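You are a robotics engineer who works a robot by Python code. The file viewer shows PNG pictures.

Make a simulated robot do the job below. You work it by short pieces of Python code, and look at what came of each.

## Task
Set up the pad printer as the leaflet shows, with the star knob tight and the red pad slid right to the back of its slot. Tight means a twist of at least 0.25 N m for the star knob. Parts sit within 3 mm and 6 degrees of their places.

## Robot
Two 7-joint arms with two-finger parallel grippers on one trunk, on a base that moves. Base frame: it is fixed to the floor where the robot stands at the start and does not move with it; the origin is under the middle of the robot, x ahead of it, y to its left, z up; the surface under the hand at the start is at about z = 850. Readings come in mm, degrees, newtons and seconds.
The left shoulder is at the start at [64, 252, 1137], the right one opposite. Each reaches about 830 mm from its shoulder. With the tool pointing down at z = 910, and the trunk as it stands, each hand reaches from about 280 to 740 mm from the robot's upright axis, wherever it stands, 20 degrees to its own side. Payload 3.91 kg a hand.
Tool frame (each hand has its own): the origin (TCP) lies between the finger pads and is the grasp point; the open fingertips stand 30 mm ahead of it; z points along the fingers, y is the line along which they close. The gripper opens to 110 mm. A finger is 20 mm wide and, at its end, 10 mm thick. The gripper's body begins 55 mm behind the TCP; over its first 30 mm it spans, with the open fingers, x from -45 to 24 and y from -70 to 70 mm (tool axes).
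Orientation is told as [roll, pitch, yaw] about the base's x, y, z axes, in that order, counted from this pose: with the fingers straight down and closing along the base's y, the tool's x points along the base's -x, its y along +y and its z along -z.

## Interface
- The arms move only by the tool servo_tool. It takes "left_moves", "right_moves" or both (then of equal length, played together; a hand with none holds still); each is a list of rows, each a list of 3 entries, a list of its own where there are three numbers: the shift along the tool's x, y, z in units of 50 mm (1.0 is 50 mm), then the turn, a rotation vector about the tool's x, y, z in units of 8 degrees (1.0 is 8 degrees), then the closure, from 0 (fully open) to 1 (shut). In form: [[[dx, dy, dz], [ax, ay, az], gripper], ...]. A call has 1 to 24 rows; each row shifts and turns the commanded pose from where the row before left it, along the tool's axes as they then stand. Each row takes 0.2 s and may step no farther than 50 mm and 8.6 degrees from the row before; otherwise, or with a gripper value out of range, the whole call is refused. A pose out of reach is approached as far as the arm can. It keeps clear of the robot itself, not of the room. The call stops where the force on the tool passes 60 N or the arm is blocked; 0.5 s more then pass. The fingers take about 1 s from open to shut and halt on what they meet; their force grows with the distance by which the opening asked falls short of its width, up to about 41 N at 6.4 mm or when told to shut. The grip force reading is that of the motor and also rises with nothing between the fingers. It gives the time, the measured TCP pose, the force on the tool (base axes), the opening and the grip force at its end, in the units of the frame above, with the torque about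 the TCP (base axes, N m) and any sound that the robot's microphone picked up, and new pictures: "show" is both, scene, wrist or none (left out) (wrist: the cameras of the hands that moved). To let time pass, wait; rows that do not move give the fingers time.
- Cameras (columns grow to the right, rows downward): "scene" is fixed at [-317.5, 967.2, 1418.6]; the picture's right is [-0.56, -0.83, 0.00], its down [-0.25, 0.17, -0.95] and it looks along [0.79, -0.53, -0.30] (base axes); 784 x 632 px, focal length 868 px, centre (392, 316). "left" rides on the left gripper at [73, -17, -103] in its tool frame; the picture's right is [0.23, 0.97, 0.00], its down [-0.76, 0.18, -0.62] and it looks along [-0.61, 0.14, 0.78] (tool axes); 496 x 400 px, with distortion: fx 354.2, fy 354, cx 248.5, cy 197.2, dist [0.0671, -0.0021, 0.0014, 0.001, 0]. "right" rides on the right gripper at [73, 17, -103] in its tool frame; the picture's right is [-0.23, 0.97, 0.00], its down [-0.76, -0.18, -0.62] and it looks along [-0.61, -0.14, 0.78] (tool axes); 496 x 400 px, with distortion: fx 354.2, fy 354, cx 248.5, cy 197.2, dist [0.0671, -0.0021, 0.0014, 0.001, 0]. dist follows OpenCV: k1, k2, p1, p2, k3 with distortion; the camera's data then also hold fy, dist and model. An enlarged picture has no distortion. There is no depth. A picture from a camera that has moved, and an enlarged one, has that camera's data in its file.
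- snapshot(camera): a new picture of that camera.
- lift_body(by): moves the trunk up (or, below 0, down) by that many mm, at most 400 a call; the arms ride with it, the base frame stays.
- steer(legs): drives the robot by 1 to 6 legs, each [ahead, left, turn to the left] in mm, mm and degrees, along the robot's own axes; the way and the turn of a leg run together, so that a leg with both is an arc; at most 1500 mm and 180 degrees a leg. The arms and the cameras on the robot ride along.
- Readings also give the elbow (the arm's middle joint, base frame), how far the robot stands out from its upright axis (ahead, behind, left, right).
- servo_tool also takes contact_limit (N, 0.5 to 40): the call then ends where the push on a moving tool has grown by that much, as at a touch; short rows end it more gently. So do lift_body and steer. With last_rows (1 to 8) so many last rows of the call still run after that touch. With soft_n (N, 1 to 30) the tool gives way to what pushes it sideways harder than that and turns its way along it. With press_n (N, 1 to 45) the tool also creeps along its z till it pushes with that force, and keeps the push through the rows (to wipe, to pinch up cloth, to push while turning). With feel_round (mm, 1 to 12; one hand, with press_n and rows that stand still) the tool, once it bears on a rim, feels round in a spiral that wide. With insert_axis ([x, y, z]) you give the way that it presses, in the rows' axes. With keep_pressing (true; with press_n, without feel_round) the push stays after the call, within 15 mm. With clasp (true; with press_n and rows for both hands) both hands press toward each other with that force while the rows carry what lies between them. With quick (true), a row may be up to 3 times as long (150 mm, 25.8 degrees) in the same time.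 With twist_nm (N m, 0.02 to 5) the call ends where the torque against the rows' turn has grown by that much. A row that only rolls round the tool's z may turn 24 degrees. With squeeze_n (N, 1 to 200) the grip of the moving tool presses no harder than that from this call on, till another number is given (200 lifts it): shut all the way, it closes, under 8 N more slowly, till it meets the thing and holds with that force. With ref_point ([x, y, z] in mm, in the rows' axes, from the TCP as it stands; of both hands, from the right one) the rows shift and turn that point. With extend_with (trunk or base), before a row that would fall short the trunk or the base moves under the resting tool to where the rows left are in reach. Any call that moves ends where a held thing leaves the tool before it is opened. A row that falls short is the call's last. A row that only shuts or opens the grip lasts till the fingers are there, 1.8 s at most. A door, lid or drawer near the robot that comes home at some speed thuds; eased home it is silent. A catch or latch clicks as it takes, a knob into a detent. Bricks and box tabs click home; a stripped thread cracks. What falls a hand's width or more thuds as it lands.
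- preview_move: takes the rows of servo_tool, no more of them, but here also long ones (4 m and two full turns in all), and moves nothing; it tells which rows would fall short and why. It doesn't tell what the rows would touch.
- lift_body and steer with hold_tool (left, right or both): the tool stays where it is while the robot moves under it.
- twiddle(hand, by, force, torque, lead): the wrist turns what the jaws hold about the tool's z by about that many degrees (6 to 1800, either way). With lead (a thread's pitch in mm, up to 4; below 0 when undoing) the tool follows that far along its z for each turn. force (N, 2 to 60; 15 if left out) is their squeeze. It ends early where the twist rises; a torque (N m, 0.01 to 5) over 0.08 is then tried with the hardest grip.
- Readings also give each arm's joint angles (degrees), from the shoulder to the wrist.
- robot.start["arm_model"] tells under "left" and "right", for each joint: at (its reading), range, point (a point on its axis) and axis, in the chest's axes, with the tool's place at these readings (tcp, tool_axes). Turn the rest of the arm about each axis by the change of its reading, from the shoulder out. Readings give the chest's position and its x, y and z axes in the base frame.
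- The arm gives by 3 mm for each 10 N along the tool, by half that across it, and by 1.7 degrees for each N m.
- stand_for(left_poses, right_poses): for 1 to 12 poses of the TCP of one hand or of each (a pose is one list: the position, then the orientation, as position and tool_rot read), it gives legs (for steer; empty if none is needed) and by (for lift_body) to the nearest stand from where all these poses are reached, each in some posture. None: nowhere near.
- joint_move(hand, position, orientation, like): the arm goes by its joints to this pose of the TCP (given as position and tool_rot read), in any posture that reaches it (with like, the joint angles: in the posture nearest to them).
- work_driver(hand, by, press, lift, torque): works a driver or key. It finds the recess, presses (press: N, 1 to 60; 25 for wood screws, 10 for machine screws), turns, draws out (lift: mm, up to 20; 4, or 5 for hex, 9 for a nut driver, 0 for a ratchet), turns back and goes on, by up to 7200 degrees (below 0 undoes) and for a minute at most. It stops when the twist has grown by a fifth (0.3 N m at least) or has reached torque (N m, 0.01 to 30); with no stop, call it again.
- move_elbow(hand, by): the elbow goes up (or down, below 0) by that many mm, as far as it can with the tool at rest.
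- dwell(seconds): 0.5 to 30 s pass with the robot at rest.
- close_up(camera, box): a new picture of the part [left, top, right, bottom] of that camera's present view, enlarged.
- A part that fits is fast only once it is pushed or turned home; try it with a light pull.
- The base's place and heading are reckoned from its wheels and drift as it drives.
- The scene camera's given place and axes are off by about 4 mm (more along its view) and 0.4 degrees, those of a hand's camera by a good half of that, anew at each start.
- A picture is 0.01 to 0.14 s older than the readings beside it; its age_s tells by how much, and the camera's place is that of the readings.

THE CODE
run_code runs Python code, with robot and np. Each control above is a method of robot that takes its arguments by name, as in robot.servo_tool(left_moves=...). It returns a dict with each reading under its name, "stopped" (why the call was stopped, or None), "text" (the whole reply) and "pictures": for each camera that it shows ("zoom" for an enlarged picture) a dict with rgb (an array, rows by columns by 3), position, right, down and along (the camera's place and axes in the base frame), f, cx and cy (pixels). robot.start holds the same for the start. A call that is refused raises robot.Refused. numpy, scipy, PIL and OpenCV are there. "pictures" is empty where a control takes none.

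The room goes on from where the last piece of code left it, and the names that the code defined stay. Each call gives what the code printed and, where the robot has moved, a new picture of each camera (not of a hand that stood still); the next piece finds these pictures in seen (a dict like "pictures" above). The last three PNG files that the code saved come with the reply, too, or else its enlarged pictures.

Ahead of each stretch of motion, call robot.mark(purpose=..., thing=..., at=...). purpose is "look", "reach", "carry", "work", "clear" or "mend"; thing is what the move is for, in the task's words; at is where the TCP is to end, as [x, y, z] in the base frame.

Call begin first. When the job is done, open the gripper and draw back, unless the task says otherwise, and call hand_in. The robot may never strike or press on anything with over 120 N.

Request:
begin()

```text
The code runs in /workdir/runs/start0.
t: 0.0
left_position: [215.0, 296.2, 1224.2]
left_tool_rot: [0.0, 0.0, 0.0]
left_contact_force: [0.1, -0.1, 0.0]
left_torque: [-0.03, -0.01, 0.01]
left_gripper_width: 109.9
left_gripper_force: 0.0
left_joint angles: [44.5, 122.0, 35.3, 131.2, -29.5, 101.9, -126.3]
left_elbow: [31.0, 524.0, 1324.6]
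right_position: [365.6, 4.0, 1225.0]
right_tool_rot: [0.0, -0.1, -0.1]
right_contact_force: [-0.6, 0.3, 0.3]
right_torque: [0.02, -0.01, 0.01]
right_gripper_width: 110.0
right_gripper_force: 0.1
right_joint angles: [138.7, 7.7, -64.4, 93.2, -64.3, 115.2, -83.7]
right_elbow: [368.7, -267.6, 1272.5]
trunk travel left (down, up): [-400.0, 114.0]
robot x, y, heading: [1.2, -0.1, 0.1]
stands out: [445.0, 291.0, 603.0, 336.0]
chest position: [44.5, -0.5, 1146.3]
chest axes: [[0.8926, 0.0, -0.4508], [0.0, 1.0, 0.0], [0.4508, 0.0, 0.8926]]
at 0 s; pictures: scene, right, left
```

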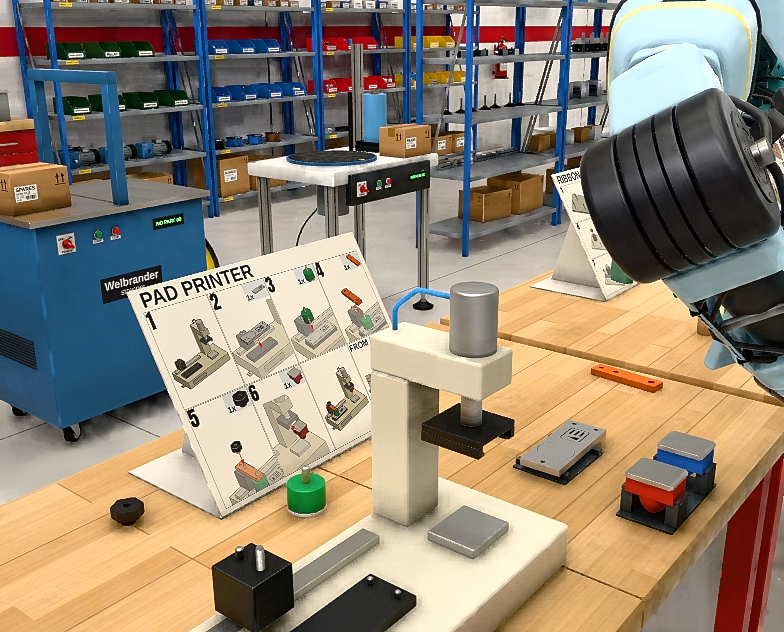

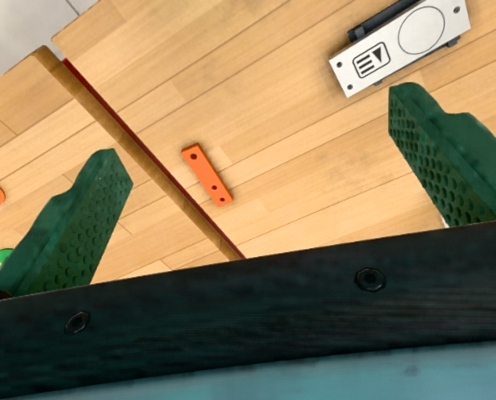

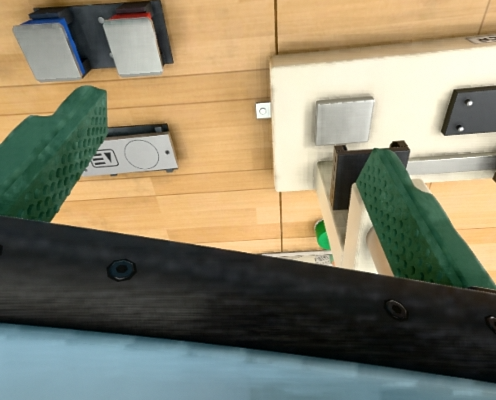

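```python
from PIL import Image
print(robot.start.keys())
print(robot.start['arm_model'])
def save(p,name):
    Image.fromarray(p['rgb']).save(name)
z=robot.close_up(camera='scene',box=[120,225,400,450]); save(z['pictures']['zoom'],'a.png')
z=robot.close_up(camera='scene',box=[170,330,400,520]); save(z['pictures']['zoom'],'b.png')
print(z['text'])
print({k:v for k,v in z['pictures']['zoom'].items() if k!='rgb'})
for k,p in robot.start['pictures'].items(): print(k,{a:b for a,b in p.items() if a!='rgb'})
```

```text
dict_keys(['stopped', 'text', 't', 'left_position', 'left_tool_rot', 'left_contact_force', 'left_torque', 'left_gripper_width', 'left_gripper_force', 'left_joint angles', 'left_elbow', 'right_position', 'right_tool_rot', 'right_contact_force', 'right_torque', 'right_gripper_width', 'right_gripper_force', 'right_joint angles', 'right_elbow', 'trunk travel left (down, up)', 'robot x, y, heading', 'stands out', 'chest position', 'chest axes', 'pictures', 'arm_model'])
{'left': {'at': [44.54, 122.03, 35.33, 131.2, -29.54, 101.87, -126.26], 'range': [[-66.0, 170.0], [-23.0, 147.0], [-147.0, 147.0], [2.0, 144.0], [-164.0, 164.0], [-115.0, 115.0], [-172.0, 172.0]], 'point': [[20.0, 182.0, 0.0], [20.0, 252.0, 0.0], [-17.1, 336.6, 37.7], [-96.7, 524.9, 153.4], [-58.7, 460.4, 223.9], [29.8, 295.6, 316.7], [54.6, 295.6, 267.6]], 'axis': [[0.0, -1.0, 0.0], [0.7127, 0.0, 0.7014], [0.372, -0.8478, -0.378], [0.8973, 0.4327, -0.0874], [-0.4238, 0.7892, -0.4445], [0.7199, 0.5913, 0.3634], [-0.4507, 0.0001, 0.8927]], 'slides': [False, False, False, False, False, False, False], 'tcp': [115.5, 295.6, 147.1], 'tool_axes': [[-0.8927, 0.0001, -0.4507], [0.0001, 1.0, 0.0], [0.4507, -0.0001, -0.8927]]}, 'right': {'at': [138.69, 7.73, -64.36, 93.22, -64.27, 115.16, -83.7], 'range': [[-66.0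, 170.0], [-23.0, 147.0], [-147.0, 147.0], [2.0, 144.0], [-164.0, 164.0], [-115.0, 115.0], [-172.0, 172.0]], 'point': [[20.0, -182.0, 0.0], [20.0, -252.0, 0.0], [85.3, -265.4, 74.3], [230.4, -270.0, 259.0], [221.9, -184.1, 314.8], [163.1, 3.8, 384.6], [188.0, 3.8, 335.6]], 'axis': [[0.0, -1.0, 0.0], [0.7511, 0.0, -0.6602], [0.6542, -0.1346, 0.7443], [-0.7156, -0.4287, 0.5515], [-0.2813, 0.8995, 0.3343], [-0.8866, -0.1103, -0.4492], [0.4519, 0.0002, -0.8921]], 'slides': [False, False, False, False, False, False, False], 'tcp': [249.0, 3.9, 215.1], 'tool_axes': [[-0.8921, -0.0006, -0.4519], [-0.0006, 1.0, -0.0001], [0.4519, 0.0002, -0.8921]]}}
3.33 times; it has an f, cx and cy of its own
{'position': array([-317.5,  967.2, 1418.6]), 'right': array([-0.555 , -0.8319,  0.    ]), 'down': array([-0.2536,  0.1692, -0.9524]), 'along': array([ 0.7923, -0.5286, -0.3049]), 'f': 2887.9, 'cx': 747.9, 'cy': -46.6, 'age_s': 0.024}
scene {'position': array([-317.5,  967.2, 1418.6]), 'right': array([-0.555 , -0.8319,  0.    ]), 'down': array([-0.2536,  0.1692, -0.9524]), 'along': array([ 0.7923, -0.5286, -0.3049]), 'f': 868.2, 'cx': 392.0, 'cy': 316.0, 'age_s': 0.024}
right {'position': array([ 291. ,   21.2, 1327.8]), 'right': array([2.253e-01, 9.743e-01, 8.000e-04]), 'down': array([ 0.7612, -0.1765,  0.624 ]), 'along': array([ 0.6082, -0.1401, -0.7813]), 'f': 354.2, 'cx': 248.5, 'cy': 197.2, 'fy': 354.0, 'dist': array([ 0.0671, -0.0021,  0.0014,  0.001 ,  0.    ]), 'model': 'radial', 'age_s': 0.041}
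left {'position': array([ 143.2,  278.1, 1328.2]), 'right': array([-2.273e-01,  9.739e-01,  1.000e-04]), 'down': array([0.761 , 0.1775, 0.6239]), 'along': array([ 0.6076,  0.1419, -0.7814]), 'f': 354.2, 'cx': 248.5, 'cy': 197.2, 'fy': 354.0, 'dist': array([ 0.0671, -0.0021,  0.0014,  0.001 ,  0.    ]), 'model': 'radial', 'age_s': 0.021}
at 0 s; pictures: a.png, b.png
```

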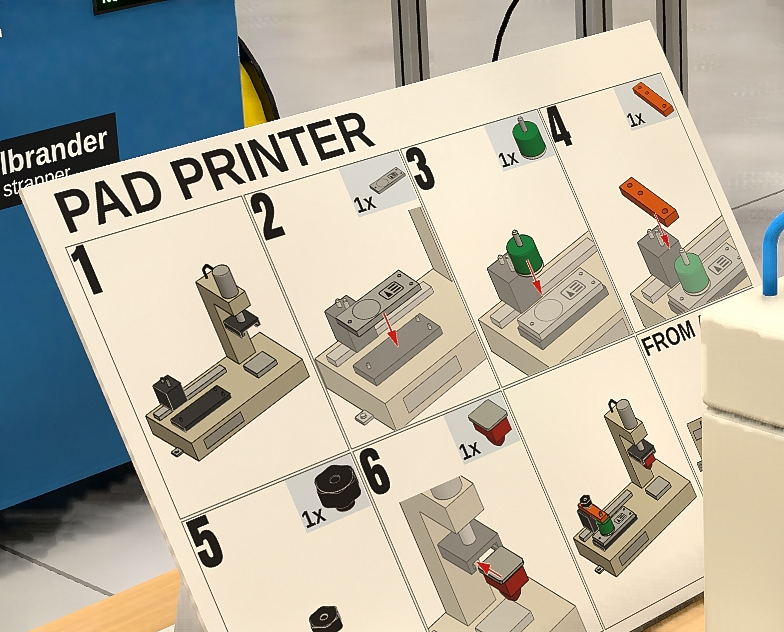

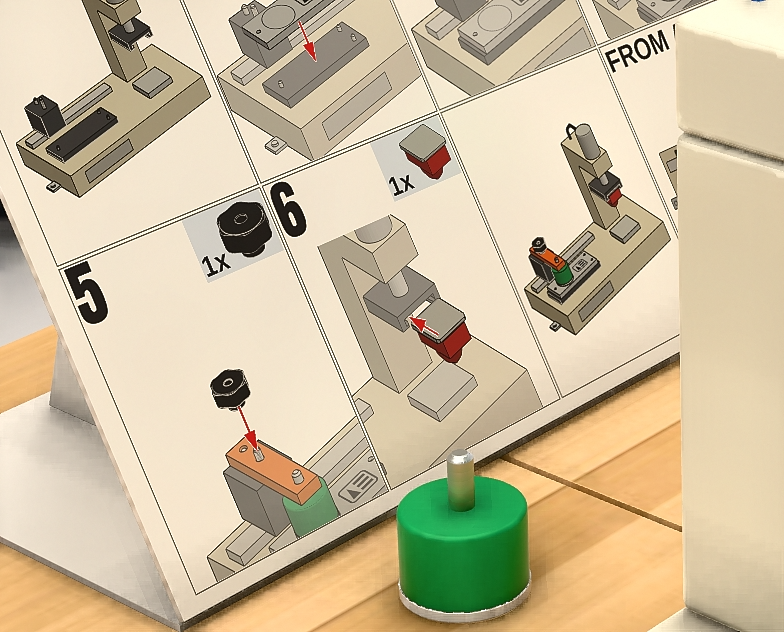

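```python
def zoom(cam,box,name=None):
    z=robot.close_up(camera=cam,box=list(box))['pictures']['zoom']
    if name: save(z,name)
    return z
zoom('scene',[215,280,315,385],'a.png')
zoom('scene',[275,250,395,355],'b.png')
zoom('scene',[305,335,385,440],'c.png');
```

```text
at 0 s; pictures: a.png, b.png, c.png
```

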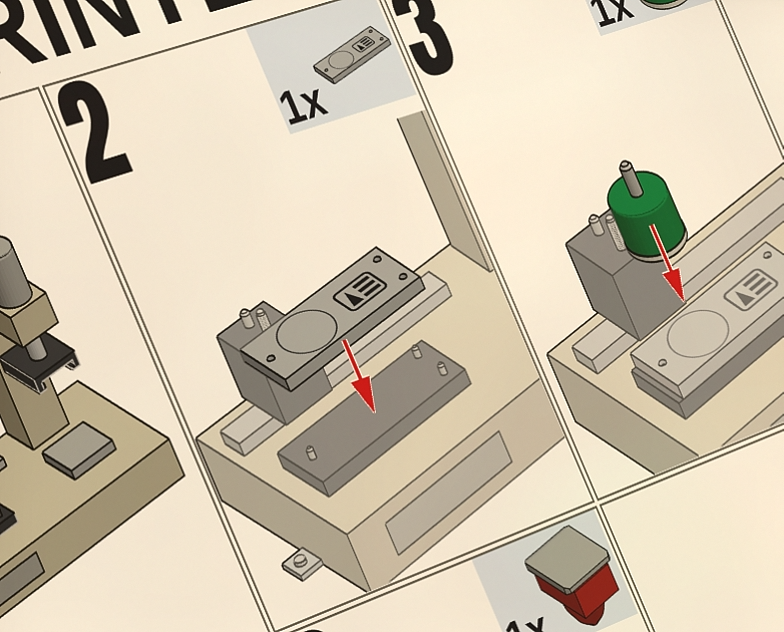

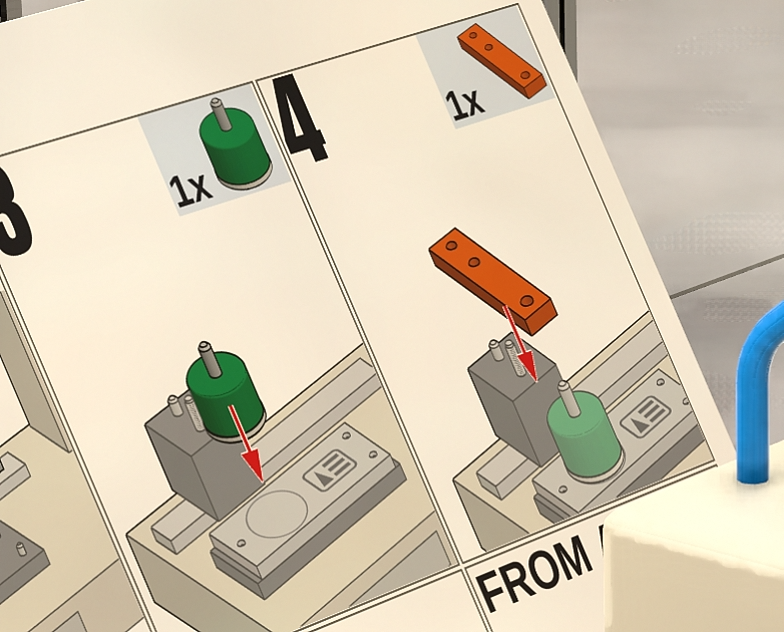

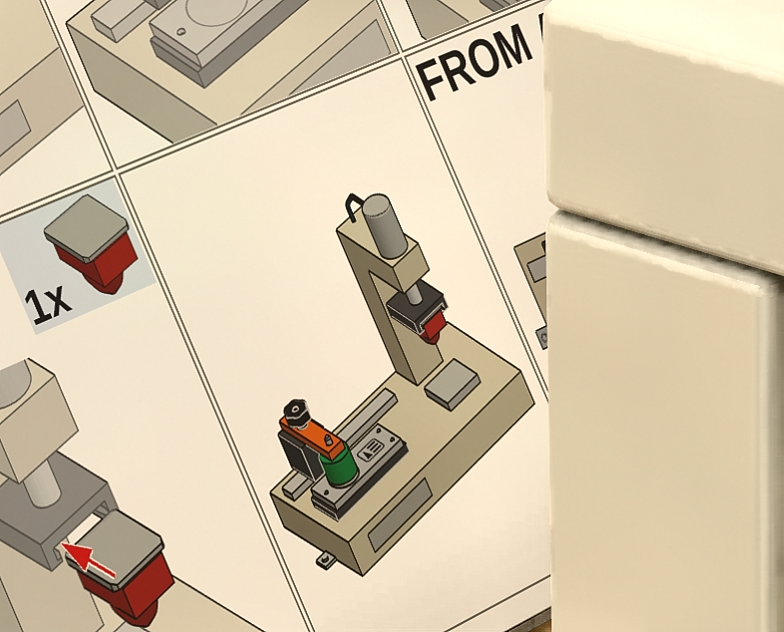

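```python
zA=zoom('scene',[190,510,430,632],'a.png')
zB=zoom('scene',[500,350,730,540],'b.png')
zC=zoom('scene',[400,370,540,480],'c.png');
```

```text
at 0 s; pictures: a.png, b.png, c.png
```

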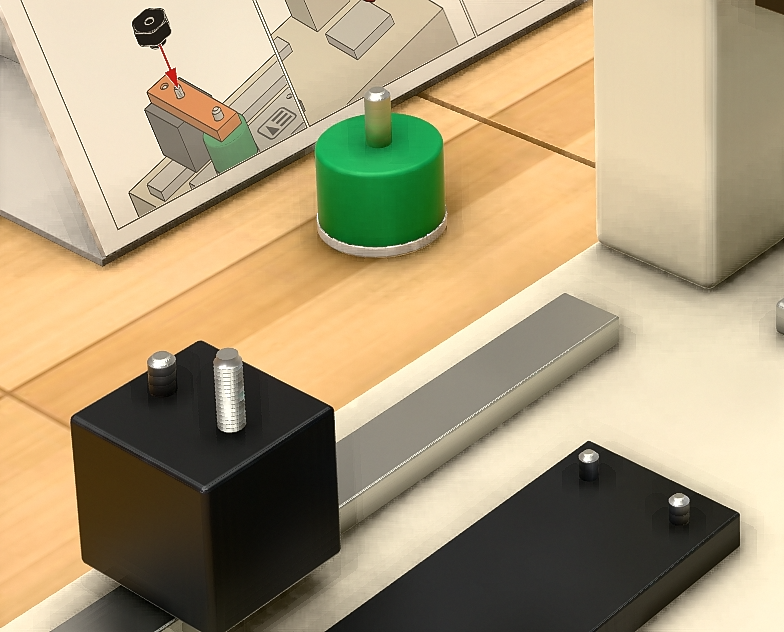

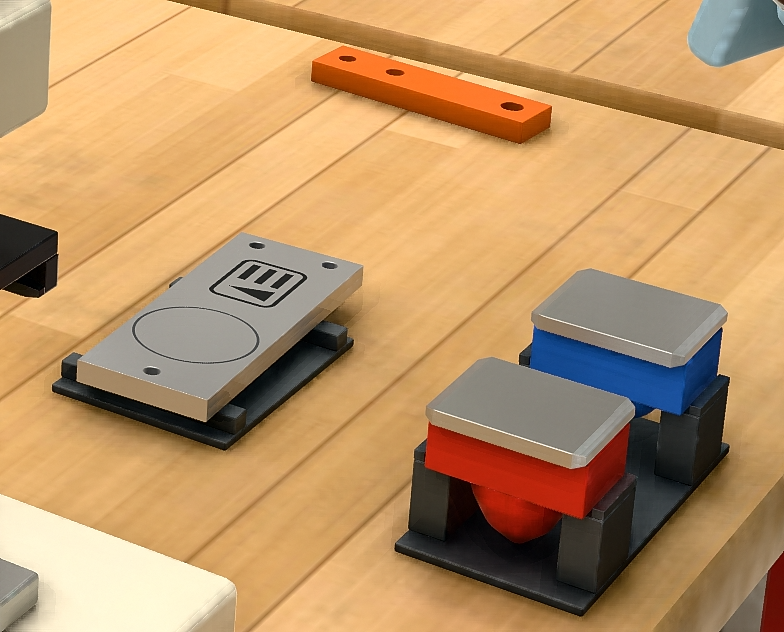

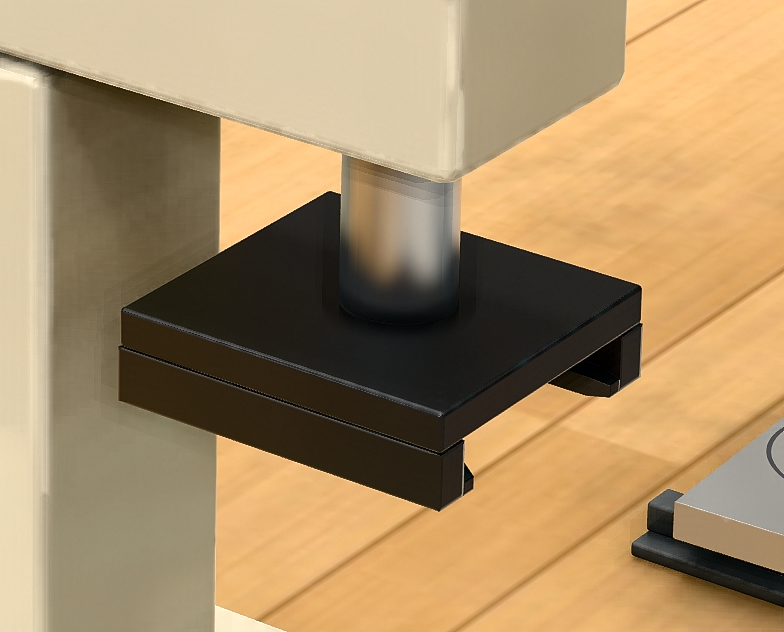

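```python
zL1=zoom('left',[0,0,220,190],'a.png')
zL2=zoom('left',[250,20,496,280],'b.png')
zR1=zoom('right',[310,0,496,130],'c.png')
for z in (zL1,zL2,zR1): print({k:v for k,v in z.items() if k!='rgb'}, z['rgb'].shape)
```

```text
{'position': array([ 143.2,  278.1, 1328.2]), 'right': array([-2.273e-01,  9.739e-01,  1.000e-04]), 'down': array([0.761 , 0.1775, 0.6239]), 'along': array([ 0.6076,  0.1419, -0.7814]), 'f': 748.2, 'cx': 529.8, 'cy': 409.4, 'age_s': 0.021} (394, 496, 3)
{'position': array([ 143.2,  278.1, 1328.2]), 'right': array([-2.273e-01,  9.739e-01,  1.000e-04]), 'down': array([0.761 , 0.1775, 0.6239]), 'along': array([ 0.6076,  0.1419, -0.7814]), 'f': 542.7, 'cx': 111.5, 'cy': 267.8, 'age_s': 0.021} (394, 496, 3)
{'position': array([ 291. ,   21.2, 1327.8]), 'right': array([2.253e-01, 9.743e-01, 8.000e-04]), 'down': array([ 0.7612, -0.1765,  0.624 ]), 'along': array([ 0.6082, -0.1401, -0.7813]), 'f': 980.1, 'cx': -166.5, 'cy': 551.8, 'age_s': 0.041} (394, 496, 3)
at 0 s; pictures: a.png, b.png, c.png
```

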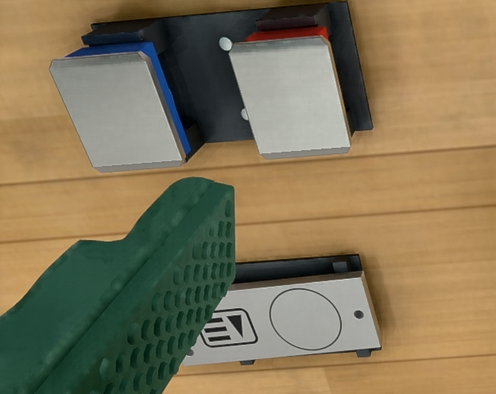

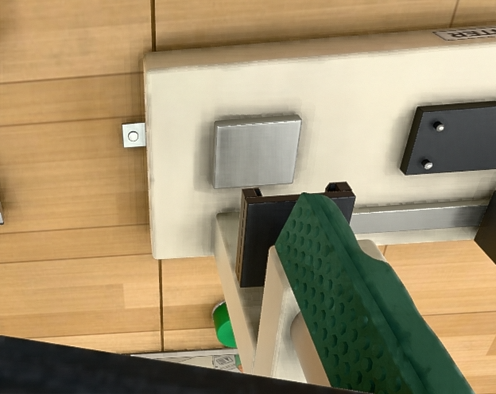

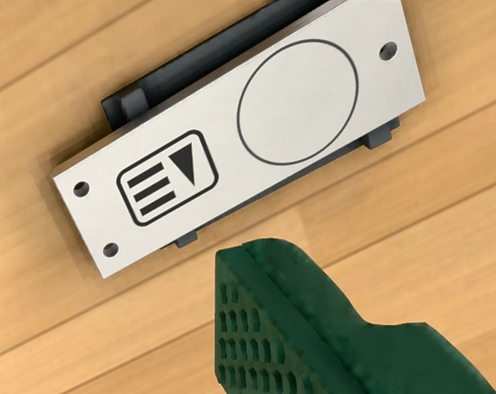

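```python
import cv2
from scipy.spatial.transform import Rotation as Rot
np.set_printoptions(precision=2,suppress=True,linewidth=150)
def ray(p,u,v):
    if 'dist' in p and p.get('dist') is not None:
        K=np.array([[p['f'],0,p['cx']],[0,p.get('fy',p['f']),p['cy']],[0,0,1.]])
        x,y=cv2.undistortPoints(np.array([[[u,v]]],float),K,np.array(p['dist'],float))[0,0]
    else:
        x,y=(u-p['cx'])/p['f'],(v-p['cy'])/p['f']
    d=x*np.array(p['right'])+y*np.array(p['down'])+np.array(p['along'])
    return np.array(p['position'],float),d/np.linalg.norm(d)
def onz(p,u,v,z):
    o,d=ray(p,u,v); return o+d*(z-o[2])/d[2]
def tri(*obs):
    A=np.zeros((3,3));b=np.zeros(3);rs=[]
    for p,u,v in obs:
        o,d=ray(p,u,v);M=np.eye(3)-np.outer(d,d);A+=M;b+=M@o;rs.append((o,M))
    X=np.linalg.solve(A,b)
    return X,[round(float(np.linalg.norm(M@(X-o))),2) for o,M in rs]
def proj(p,X):
    d=np.array(X,float)-p['position']; z=d@p['along']; x=d@p['right']/z; y=d@p['down']/z
    if 'dist' in p and p.get('dist') is not None:
        k1,k2,p1,p2,k3=p['dist']; r2=x*x+y*y; f=1+k1*r2+k2*r2*r2+k3*r2**3
        x,y=x*f+2*p1*x*y+p2*(r2+2*x*x), y*f+p1*(r2+2*y*y)+2*p2*x*y
    return np.array([p['cx']+p['f']*x,p['cy']+p.get('fy',p['f'])*y])
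S0=robot.start['pictures']['scene'];L0=robot.start['pictures']['left'];R0=robot.start['pictures']['right']
print('plate single hole',tri((zB,151,370),(zL1,358.5,314),(zR1,388,50)))
print('plate hole a',tri((zB,257,245),(zR1,111,249)))
print('plate hole b',tri((zB,329,265),(zR1,81,188)))
print('plate corner',tri((zB,78,360),(zL1,381,346),(zR1,425,99)))
print('plate corner',tri((zB,208,398),(zL1,362,275)))
print('plate corner',tri((zB,243,232),(zR1,104,278)))
print('plate corner',tri((zB,363,265),(zR1,54,179)))
print('pin far',tri((zA,588,456),(zL2,427,164)))
print('pin near',tri((zA,679,500),(zL2,439,126)))
print('bar holes',tri((zB,511,106),(R0,193.5,156.5)),tri((zB,395,72),(R0,214,187.5)),tri((zB,347,58),(R0,222,199.5)))
for nm,uv in dict(knob=(127,515),cup=(306,508),leafL=(222,516),).items(): print(nm,onz(S0,*uv,850))
zR2=zoom('right',[160,125,260,225],'a.png')
zK=zoom('scene',[95,480,160,535],'b.png')
zP=zoom('scene',[605,420,725,540],'c.png')
```

```text
plate single hole (array([432.82, 224.8 , 883.96]), [1.94, 0.59, 2.36])
plate hole a (array([490.92, 108.52, 886.06]), [1.84, 1.84])
plate hole b (array([459.61,  96.99, 885.9 ]), [1.8, 1.8])
plate corner (array([456.31, 242.61, 883.38]), [1.83, 0.48, 2.2])
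plate corner (array([402.59, 224.68, 885.37]), [0.72, 0.72])
plate corner (array([504.03, 104.33, 886.35]), [1.55, 1.55])
plate corner (array([452.13,  85.17, 886.18]), [1.05, 1.05])
pin far (array([293.54, 583.93, 921.05]), [1.31, 1.31])
pin near (array([261.22, 573.5 , 921.07]), [1.05, 1.05])
bar holes (array([ 546.21, -120.05,  881.61]), [1.09, 1.09]) (array([ 608.77, -106.83,  881.58]), [1.67, 1.67]) (array([ 635.64, -101.09,  881.49]), [2.03, 2.03])
knob [664.48 710.83 850.  ]
cup [555.16 516.33 850.  ]
leafL [596.25 612.86 850.  ]
at 0 s; pictures: a.png, b.png, c.png
```

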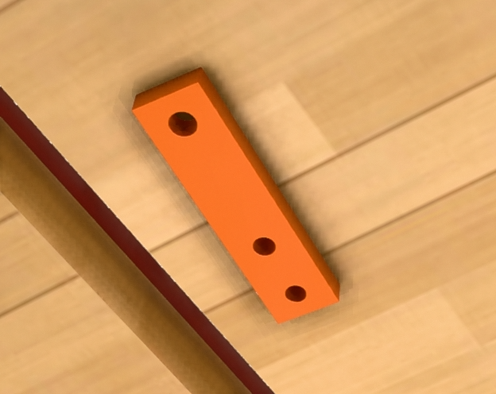

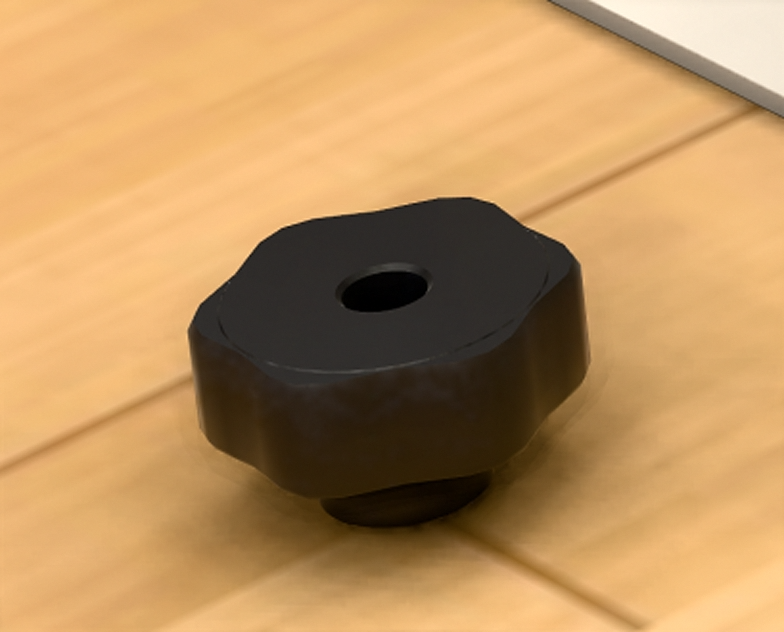

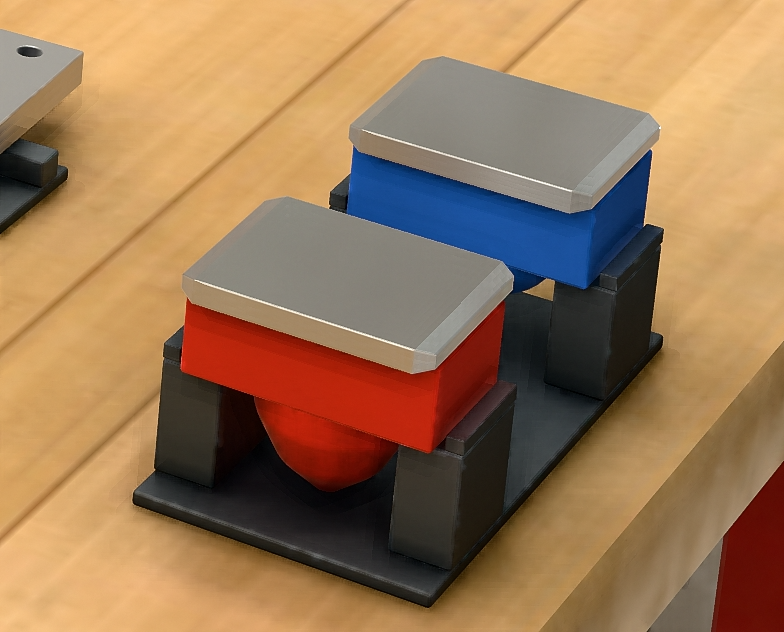

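```python
zL3=zoom('left',[85,0,185,90],'a.png')
zL4=zoom('left',[300,80,420,220],'b.png')
zD=zoom('scene',[360,480,580,632],'c.png')
```

```text
at 0 s; pictures: a.png, b.png, c.png
```

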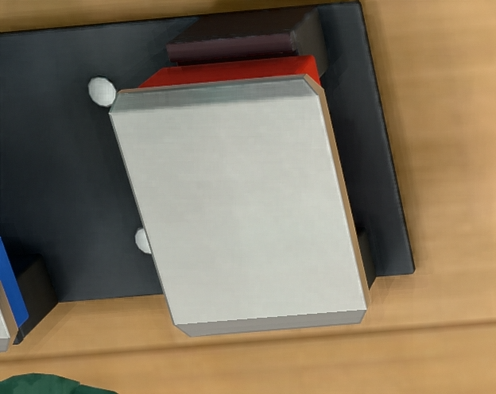

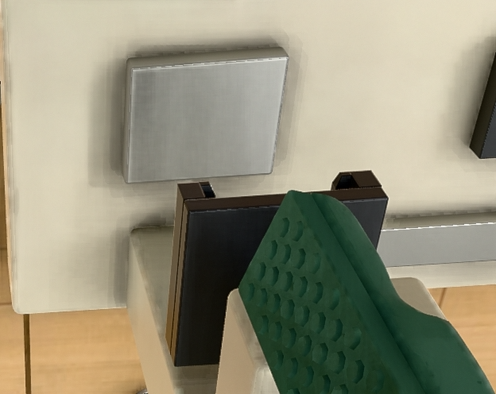

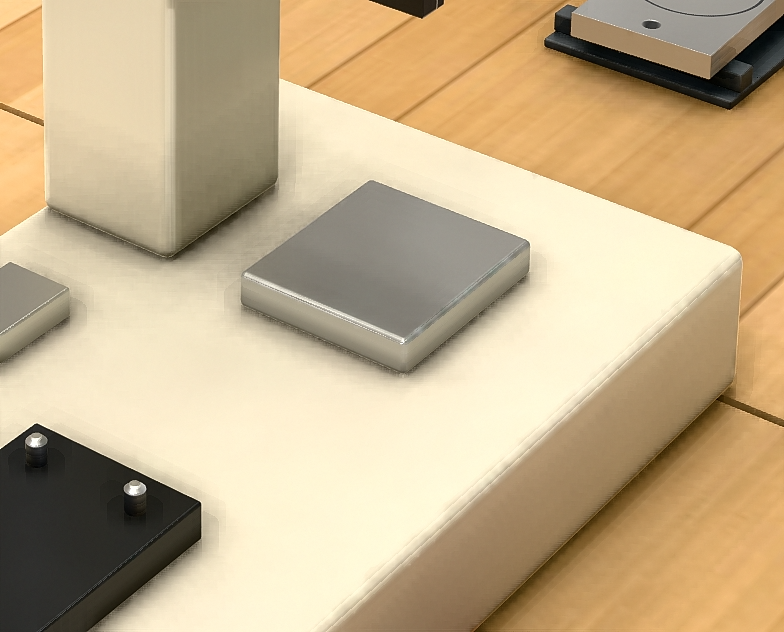

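```python
print('anvil')
an=[tri((zD,402,342),(zL4,287,58)),tri((zD,528,242),(zL4,132,69)),tri((zD,372,181),(zL4,127,183)),tri((zD,243,273),(zL4,273,173))]
for a in an: print(a)
print('holder')
for a in [tri((zC,442,416),(zL4,388,198)),tri((zC,641,286),(zL4,187,211)),tri((zC,331,191),(zL4,176,366))]: print(a)
print('pad top')
for a in [tri((zP,417,351),(zL3,319,96)),tri((zP,498,260),(zL3,111,113)),tri((zP,288,197),(zL3,175,325)),tri((zP,198,278),(zL3,365,309))]: print(a)
print('pad rack base',tri((zP,430,597),(zL3,360,2)),tri((zP,133,496),(zL3,414,273)))
print('black bed', tri((zA,588,441),(zL2,405,174)),tri((zA,740,513),(zL2,418,106)))
print('plate rack base', tri((zB,224,443),(zL1,359,255)))
print('base corner',tri((zD,738,254),(zL2,146,70)))
```

```text
anvil
(array([283.07, 466.36, 916.01]), [0.16, 0.16])
(array([302.22, 402.18, 917.81]), [0.01, 0.01])
(array([356.44, 419.51, 918.07]), [0.23, 0.23])
(array([336.36, 484.26, 917.38]), [0.31, 0.31])
holder
(array([ 279.81,  465.25, 1038.79]), [0.69, 0.69])
(array([ 299.6 ,  401.4 , 1039.83]), [0.97, 0.97])
(array([ 364.96,  423.27, 1040.37]), [1.2, 1.2])
pad top
(array([253.8 , 199.67, 922.26]), [1.55, 1.55])
(array([268.83, 152.64, 924.03]), [0.88, 0.88])
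(array([316.95, 167.79, 924.03]), [0.99, 0.99])
(array([302.18, 214.82, 923.17]), [0.88, 0.88])
pad rack base (array([244.66, 197.63, 864.19]), [1.36, 1.36]) (array([312.09, 218.49, 863.36]), [0.87, 0.87])
black bed (array([308.08, 575.2 , 915.03]), [0.84, 0.84]) (array([254.2 , 555.07, 912.22]), [2.83, 2.83])
plate rack base (array([398.68, 218.8 , 865.99]), [0.32, 0.32])
base corner (array([276.67, 337.01, 904.13]), [0.79, 0.79])
at 0 s; pictures: none, as the robot has not moved
```

```python
th=np.radians(18.0)
U=np.array([np.cos(th),np.sin(th),0]);V=np.array([-np.sin(th),np.cos(th),0]);Z=np.array([0,0,1.])
def uv(X): X=np.array(X); return np.array([X@U,X@V,X[2]])
def xy(u,v,z): return u*U+v*V+z*Z
def onu(p,a,b,u):
    o,d=ray(p,a,b); return uv(o+d*(u-o@U)/(d@U))
def onv(p,a,b,v):
    o,d=ray(p,a,b); return uv(o+d*(v-o@V)/(d@V))
for nm,(p,a,b,z) in dict(edge1=(S0,645,603,860),edge2=(S0,780,428,860),knobfoot=(zK,405,505,860),cupfoot=(zA,382,226,860),leafL=(S0,222,517,860),standcorner=(S0,128,472,860),leafR=(S0,350,457,860),
   col1=(zD,168,258,905),col2=(zD,47,207,905),col3=(zD,278,185,905),rail1=(zA,567,293,915),rail2=(zA,620,317,915),blk1=(zA,338,552,915),blk2=(zA,83,560,915),basebk=(L0,277,192,905),seam=(S0,441,322,860),seam2=(S0,760,405,860)).items():
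    print(nm,uv(onz(p,a,b,z)))
print('head',onv(S0,483,365,355),onv(S0,372,338,355),'cyl',onv(S0,474,288,322),'hose',onv(S0,398,305,322),onv(S0,415,290,322))
print('leaf top',onv(S0,127,293,405),)
zoom('scene',[620,380,784,632],'a.png');zoom('scene',[540,0,784,420],'b.png');
for a in an: print(uv(a[0]))
```

```text
edge1 [266.43 252.69 860.  ]
edge2 [ 277.72 -279.57  860.  ]
knobfoot [817.54 491.59 860.  ]
cupfoot [674.95 330.59 860.  ]
leafL [741.3  411.07 860.  ]
standcorner [929.71 412.31 860.  ]
leafR [723.13 193.   860.  ]
col1 [504.91 347.54 905.  ]
col2 [553.58 347.34 905.  ]
col3 [503.69 290.57 905.  ]
rail1 [530.48 391.64 915.  ]
rail2 [507.59 392.07 915.  ]
blk1 [493.38 536.8  915.  ]
blk2 [547.47 584.12 915.  ]
basebk [552.47 235.39 905.  ]
seam [ 973.53 -382.43  860.  ]
seam2 [ 327.36 -349.89  860.  ]
head [ 409.51  355.   1121.01] [ 547.08  355.   1118.64] cyl [ 443.45  322.   1184.12] hose [ 538.25  322.   1148.62] [ 515.91  322.   1169.16]
leaf top [ 902.95  405.   1115.05]
[413.33 356.06 916.01]
[411.71 289.1  917.81]
[468.64 288.83 918.07]
[469.55 356.62 917.38]
at 0 s; pictures: a.png, b.png
```

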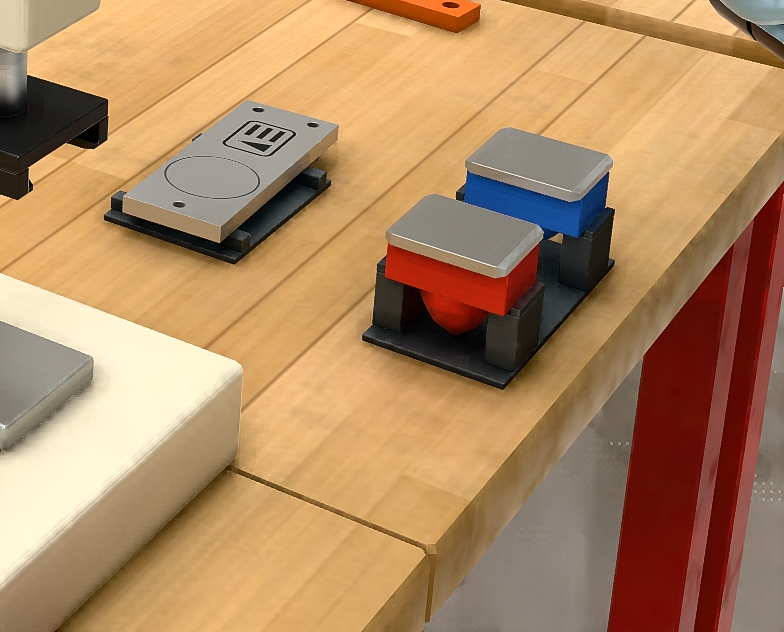

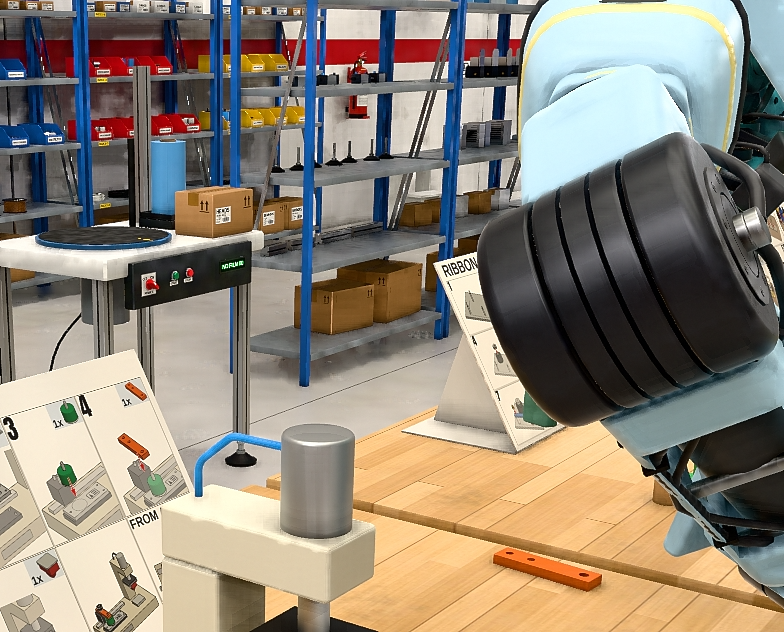

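```python
def P(u,v,z,r=0,p=0,yaw=0): return [float(a) for a in xy(u,v,z)]+[r,p,yaw]
def sf(name,**k):
    try:
        r=robot.stand_for(**k); print(name,'|',r['text'].replace('\n',' ; '))
    except Exception as e: print(name,'ERR',e)
for yaw in (-72,108):
    sf(f'plate pick L {yaw}',left_poses=[P(482,16,905,yaw=yaw)])
    sf(f'plate place L {yaw}',left_poses=[P(443,525,945,yaw=yaw)])
    sf(f'plate pick R {yaw}',right_poses=[P(482,16,905,yaw=yaw)])
    sf(f'cup L {yaw}',left_poses=[P(675,331,900,yaw=yaw)])
    sf(f'knob L {yaw}',left_poses=[P(817,492,900,yaw=yaw)])
sf('knob L 18',left_poses=[P(817,492,900,yaw=18)])
sf('bar R',right_poses=[P(528,-287,895,yaw=12)])
sf('bar place R',right_poses=[P(480,560,1000,yaw=18)])
sf('pad pick R',right_poses=[P(315,87,905,p=-90,yaw=18)])
sf('pad pick L',left_poses=[P(315,87,905,p=-90,yaw=18)])
sf('pad put R',right_poses=[P(430,322,1005,p=-90,yaw=18)])
sf('pad put L',left_poses=[P(430,322,1005,p=-90,yaw=18)])
```

```text
plate pick L -72 | legs: [] ; by: 0.0
plate place L -72 | legs: [] ; by: 0.0
plate pick R -72 | legs: [[0.0, 0.0, 15.0]] ; by: 0.0
cup L -72 | legs: [[75.0, 0.0, 0.0]] ; by: 0.0
knob L -72 | legs: [[75.0, 300.0, 0.0]] ; by: 0.0
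plate pick L 108 | legs: [] ; by: 0.0
plate place L 108 | legs: [] ; by: 0.0
plate pick R 108 | legs: [[0.0, 0.0, 15.0]] ; by: 0.0
cup L 108 | legs: [[75.0, 0.0, 0.0]] ; by: 0.0
knob L 108 | legs: [[75.0, 300.0, 0.0]] ; by: 0.0
knob L 18 | legs: [[75.0, 300.0, 0.0]] ; by: 0.0
bar R | legs: [[75.0, 0.0, 0.0]] ; by: 0.0
bar place R | legs: [[0.0, 525.0, 0.0]] ; by: 0.0
pad pick R | legs: [[0.0, 0.0, 15.0]] ; by: 0.0
pad pick L | legs: [[-75.0, 0.0, 0.0]] ; by: 0.0
pad put R | legs: [[-75.0, 300.0, 0.0]] ; by: 0.0
pad put L | legs: [] ; by: 100.0
at 0 s; pictures: scene
```

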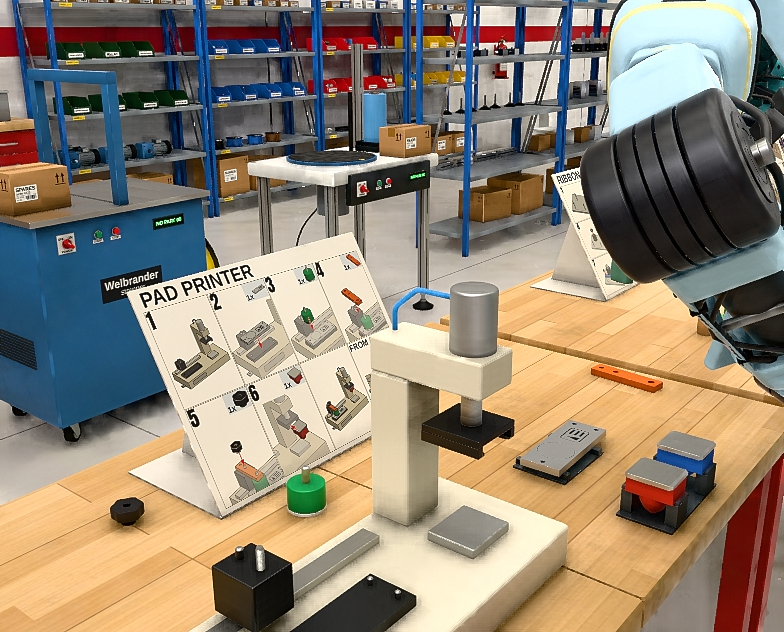

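```python
zE=zoom('scene',[205,535,305,632],'a.png')
zF=zoom('scene',[275,460,345,525],'b.png')
zG=zoom('scene',[330,560,430,632],'c.png')
print(onu(zA,334,407,493.4),onu(zA,71,417,547.5),onu(zA,205,491,493.4))
AM=robot.start['arm_model']
def chestT(r):
    A=np.array(r['chest axes']).T; return A,np.array(r['chest position'])
def fk(hand,q):
    m=AM[hand]; R=np.eye(3); t=np.zeros(3); pts=[]
    for i in range(7):
        p=np.array(m['point'][i]); a=np.array(m['axis'][i]); a=a/np.linalg.norm(a)
        pts.append(R@p+t)
        Ri=Rot.from_rotvec(a*np.radians(q[i]-m['at'][i])).as_matrix()
        t=t+R@(p-Ri@p); R=R@Ri
    return R@np.array(m['tcp'])+t, R@np.array(m['tool_axes']).T, np.array(pts)
R0m=np.diag([-1.,1,-1])
def rm(rpy): return Rot.from_euler('xyz',rpy,degrees=True).as_matrix()@R0m
def rpy(R): return Rot.from_matrix(R@R0m).as_euler('xyz',degrees=True)
A,c=chestT(robot.start)
for h in ('left','right'):
    p,R,pts=fk(h,robot.start[h+'_joint angles']); print(A@p+c,rpy(A@R),A@pts[3]+c,A@pts[5]+c)
```

```text
[493.4  536.04 962.21] [547.5  584.64 962.07] [493.4  584.8  961.81]
[ 213.84  295.17 1225.34] [-0.04  0.12 -0.05] [  27.53  524.51 1326.7 ] [ 214.18  295.28 1415.35]
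[ 363.83    3.43 1225.9 ] [-0.07 -0.1   0.02] [ 366.91 -270.32 1273.66] [ 363.48    3.58 1415.92]
at 0 s; pictures: a.png, b.png, c.png
```

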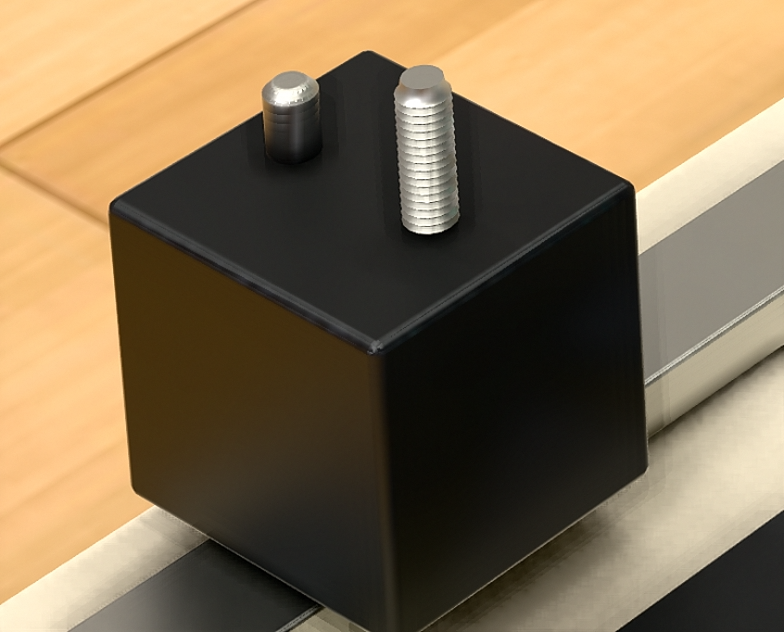

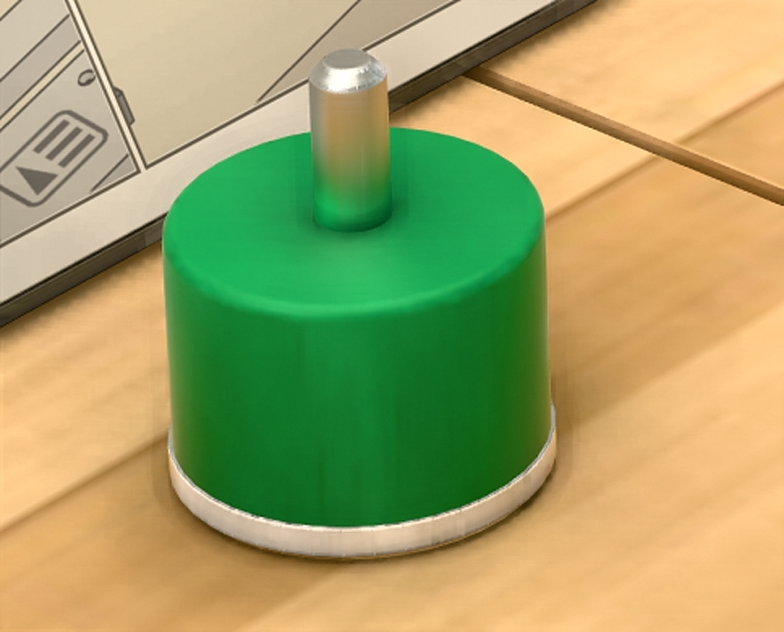

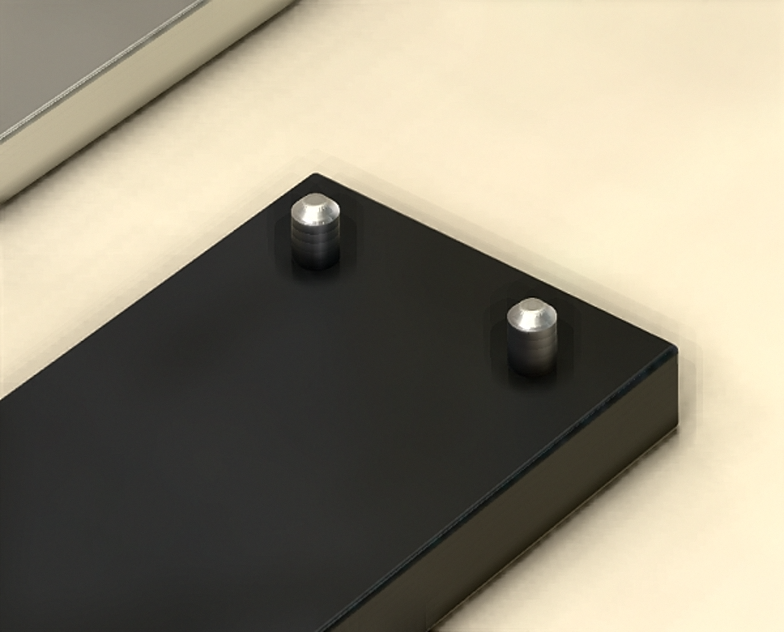

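```python
sb=uv(onz(zE,431,220,962)); pb=uv(onz(zE,294,151,962)); print('stud base',sb,'top',onv(zE,422,76,sb[1]),'pin',pb,onv(zE,290,81,pb[1]))
def mmpx(p,X): return ((np.array(X)-p['position'])@p['along'])/p['f']
print('stud d',57*mmpx(zE,xy(*sb)),'pin d',57*mmpx(zE,xy(*pb)))
cb=uv(onz(zF,362,458,860)); print('cup',cb,'d',382*mmpx(zF,xy(*cb)),'ring',388*mmpx(zF,xy(*cb)),'top',onv(zF,353,212,cb[1]),'pin',onv(zF,348,60,cb[1]),'pind',78*mmpx(zF,xy(*cb)))
kb=uv(onz(zK,405,497,860)); print('knob',kb,'top',onv(zK,384,287,kb[1]),'d',392*mmpx(zK,xy(*kb)),'hub',168*mmpx(zK,xy(*kb)))
b1=uv(onz(zG,316,257,913));b2=uv(onz(zG,532,364,913)); print('bedpins',b1,b2,onv(zG,315,199,b1[1]),49*mmpx(zG,xy(*b1)), uv(onz(zG,315,174,913)),uv(onz(zG,678,347,913)),onv(zG,678,426,uv(onz(zG,678,347,913))[1]))
for nm,a,b in [('c1',78,360),('c2',208,398),('c3',243,232),('c4',363,265),('h1',151,370),('ha',257,245),('hb',329,265),('circ',196,335)]: print(nm,uv(onz(zB,a,b,885)))
print('plate bottom',onv(zB,207,421,uv(onz(zB,208,398,885))[1]))
# motion helpers
state={h:dict(p=np.array(robot.start[h+'_position']),R=rm(robot.start[h+'_tool_rot']),g=0.) for h in ('left','right')}
last=robot.start
def upd(r):
    global last
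    last=r
    for h in ('left','right'):
        if h+'_position' in r:
            state[h]['p']=np.array(r[h+'_position']);state[h]['R']=rm(r[h+'_tool_rot'])
    return r
def rows_from(p,R,poses):
    out=[]
    for p2,R2,g in poses:
        out.append([[float(a) for a in R.T@(p2-p)/50],[float(a) for a in Rot.from_matrix(R.T@R2).as_rotvec(degrees=True)/8],float(g)]); p,R=p2,R2
    return out
def prev(h,*poses):
    s=state[h]; r=robot.preview_move(**{h+'_moves':rows_from(s['p'],s['R'],[(np.array(p),rm(o),0) for p,o in poses])}); print(r['text'])
prev('right',(xy(528,-287,1000),[0,0,12]),(xy(528,-287,895),[0,0,12]))
prev('left',(xy(482,16,1000),[0,0,108]),(xy(482,16,905),[0,0,108]))
prev('left',(xy(482,16,1000),[0,0,-72]),(xy(482,16,905),[0,0,-72]))
prev('left',(xy(675,331,1200),[0,0,18]),(xy(675,331,900),[0,0,18]))
```

```text
stud base [509.55 559.65 962.  ] top [509.82 559.65 984.8 ] pin [537.04 559.99 962.  ] [536.98 559.99 973.39]
stud d 7.903913604365542 pin d 8.064840263416947
cup [676.01 329.5  860.  ] d 49.13359839544613 ring 49.905330307416484 top [676.13 329.5  895.34] pin [676.11 329.5  916.86] pind 10.032514855614654
knob [818.87 490.64 860.  ] top [818.68 490.64 885.  ] d 41.242944359264214 hub 17.675547582541807
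bedpins [462.33 462.5  913.  ] [428.02 462.95 913.  ] [462.4  462.5  921.32] 6.076371352863982 [473.61 449.08 913.  ] [416.17 449.31 913.  ] [416.05 449.31 901.78]
c1 [509.72  91.65 885.  ]
c2 [453.53  88.28 885.  ]
c3 [514.94 -60.38 885.  ]
c4 [458.62 -61.64 885.  ]
h1 [482.52  81.18 885.  ]
ha [503.82 -51.88 885.  ]
hb [470.1  -52.58 885.  ]
circ [483.18  42.49 885.  ]
plate bottom [453.31  88.28 875.05]
every row is in reach
every row is in reach
left hand would fall short: row 1, 2 (row 1: joint 1, 7 at its end (1 is at the shoulder); short by 21.0 mm and 4.0 degrees; another posture of the arm reaches the last pose; with extend_with the robot looks for a place from which the rows are in reach)
every row is in reach
at 0 s; pictures: scene
```

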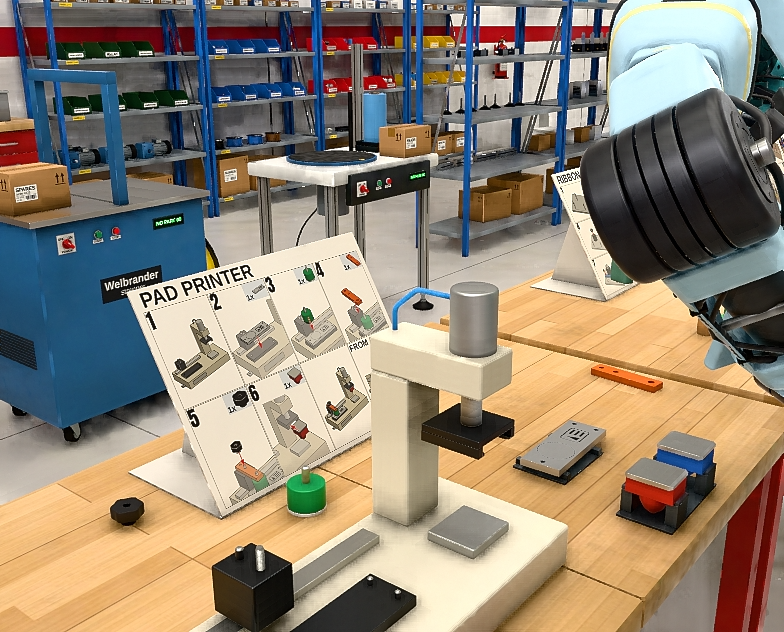

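```python
from scipy.optimize import least_squares
def ik(hand,p,R,q0,A,c,elbow=None,w=0.02):
    lo,hi=np.array(AM[hand]['range']).T
    q0=np.clip(q0,lo+.5,hi-.5)
    def f(q):
        pp,RR,pts=fk(hand,q)
        e=[A@pp+c-p, Rot.from_matrix(A@RR@R.T).as_rotvec(degrees=True)*4, w*(q-q0)]
        if elbow is not None: e.append([(A@pts[3]+c)[2]-elbow])
        return np.concatenate(e)
    s=least_squares(f,q0,bounds=(lo,hi)); pp,RR,pts=fk(hand,s.x)
    return s.x, np.linalg.norm(s.fun[:6]), pts@A.T+c
q=np.array(robot.start['left_joint angles']); p0=state['left']['p']
for t in np.linspace(0,1,6)[1:]:
    q,e,pts=ik('left',p0+(xy(482,16,1000)-p0)*t,rm([0,0,110*t]),q,A,c); print(q,round(e,1),uv(pts[3]))
q,e,pts=ik('left',xy(482,16,905),rm([0,0,110]),q,A,c); print(q,round(e,1),uv(pts[3]))
for ez in (1350,1300,1250,1200,1100):
    q2,e,pts=ik('left',xy(482,16,905),rm([0,0,110]),q,A,c,elbow=ez); print(ez,q2,round(e,1),uv(pts[3]))
for x in (660,690,720,760,820):
    print(x,end=' '); prev('left',([x,252,1000],[0,0,0]),([x,252,895],[0,0,0]))
```

```text
[  36.51  131.05   29.72  133.81  -34.31   85.62 -108.61] 0.0 [ 199.04  453.36 1368.12]
[ 26.44 142.61  26.14 133.04 -35.81  69.46 -90.3 ] 0.0 [ 223.39  393.25 1409.53]
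[ 11.33 147.    30.7  129.09 -42.04  61.34 -63.64] 0.0 [ 285.52  348.72 1407.43]
[ -6.76 147.    40.57 122.26 -53.34  61.41 -33.09] 0.0 [ 358.28  321.39 1366.13]
[-26.17 147.    53.42 112.9  -65.43  66.91  -5.21] 0.0 [ 418.82  297.69 1299.02]
[-39.84 147.    53.25 113.18 -79.67  61.53   1.19] 0.0 [ 448.6   288.06 1236.75]
1350 [-22.29 147.    35.91 121.62 -72.    44.89  -3.9 ] 49.1 [ 411.03  305.93 1308.  ]
1300 [-29.41 147.    42.4  117.94 -74.97  50.94  -1.67] 27.3 [ 428.73  297.87 1280.29]
1250 [-37.49 147.    50.68 114.17 -78.57  59.01   0.6 ] 5.6 [ 444.78  290.03 1246.78]
1200 [-47.65 143.04  63.3  113.18 -84.9   69.52   2.38] 0.0 [ 454.01  304.81 1200.  ]
1100 [-66.   139.27  85.54 113.05 -94.45  85.18   2.59] 2.2 [ 455.05  321.09 1121.78]
660 left hand would fall short: row 1, 2 (row 1: joint 2 at its end (1 is at the shoulder); short by 44.0 mm and 0.0 degrees; another posture of the arm reaches the last pose; with extend_with the robot looks for a place from which the rows are in reach)
690 left hand would fall short: row 1, 2 (row 1: joint 2 at its end (1 is at the shoulder); short by 77.0 mm and 0.0 degrees; another posture of the arm reaches the last pose; with extend_with the robot looks for a place from which the rows are in reach)
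720 left hand would fall short: row 1, 2 (row 1: joint 2 at its end (1 is at the shoulder); short by 110.0 mm and 0.0 degrees; the last pose is in reach with the trunk moved by -100.0 mm; with extend_with the robot looks for a place from which the rows are in reach)
760 left hand would fall short: row 1, 2 (row 1: joint 2 at its end (1 is at the shoulder); short by 153.0 mm and 0.0 degrees; no clear posture reaches the last pose from here; it does with the base 100.0 mm ahead and 0.0 to the left and the trunk moved by -150.0; with extend_with the robot looks for a place from which the rows are in reach)
820 left hand would fall short: row 1, 2 (row 1: joint 2 at its end (1 is at the shoulder); short by 216.0 mm and 0.0 degrees; no clear posture reaches the last pose from here; it does with the base 200.0 mm ahead and 0.0 to the left; with extend_with the robot looks for a place from which the rows are in reach)
at 0 s; pictures: scene
```

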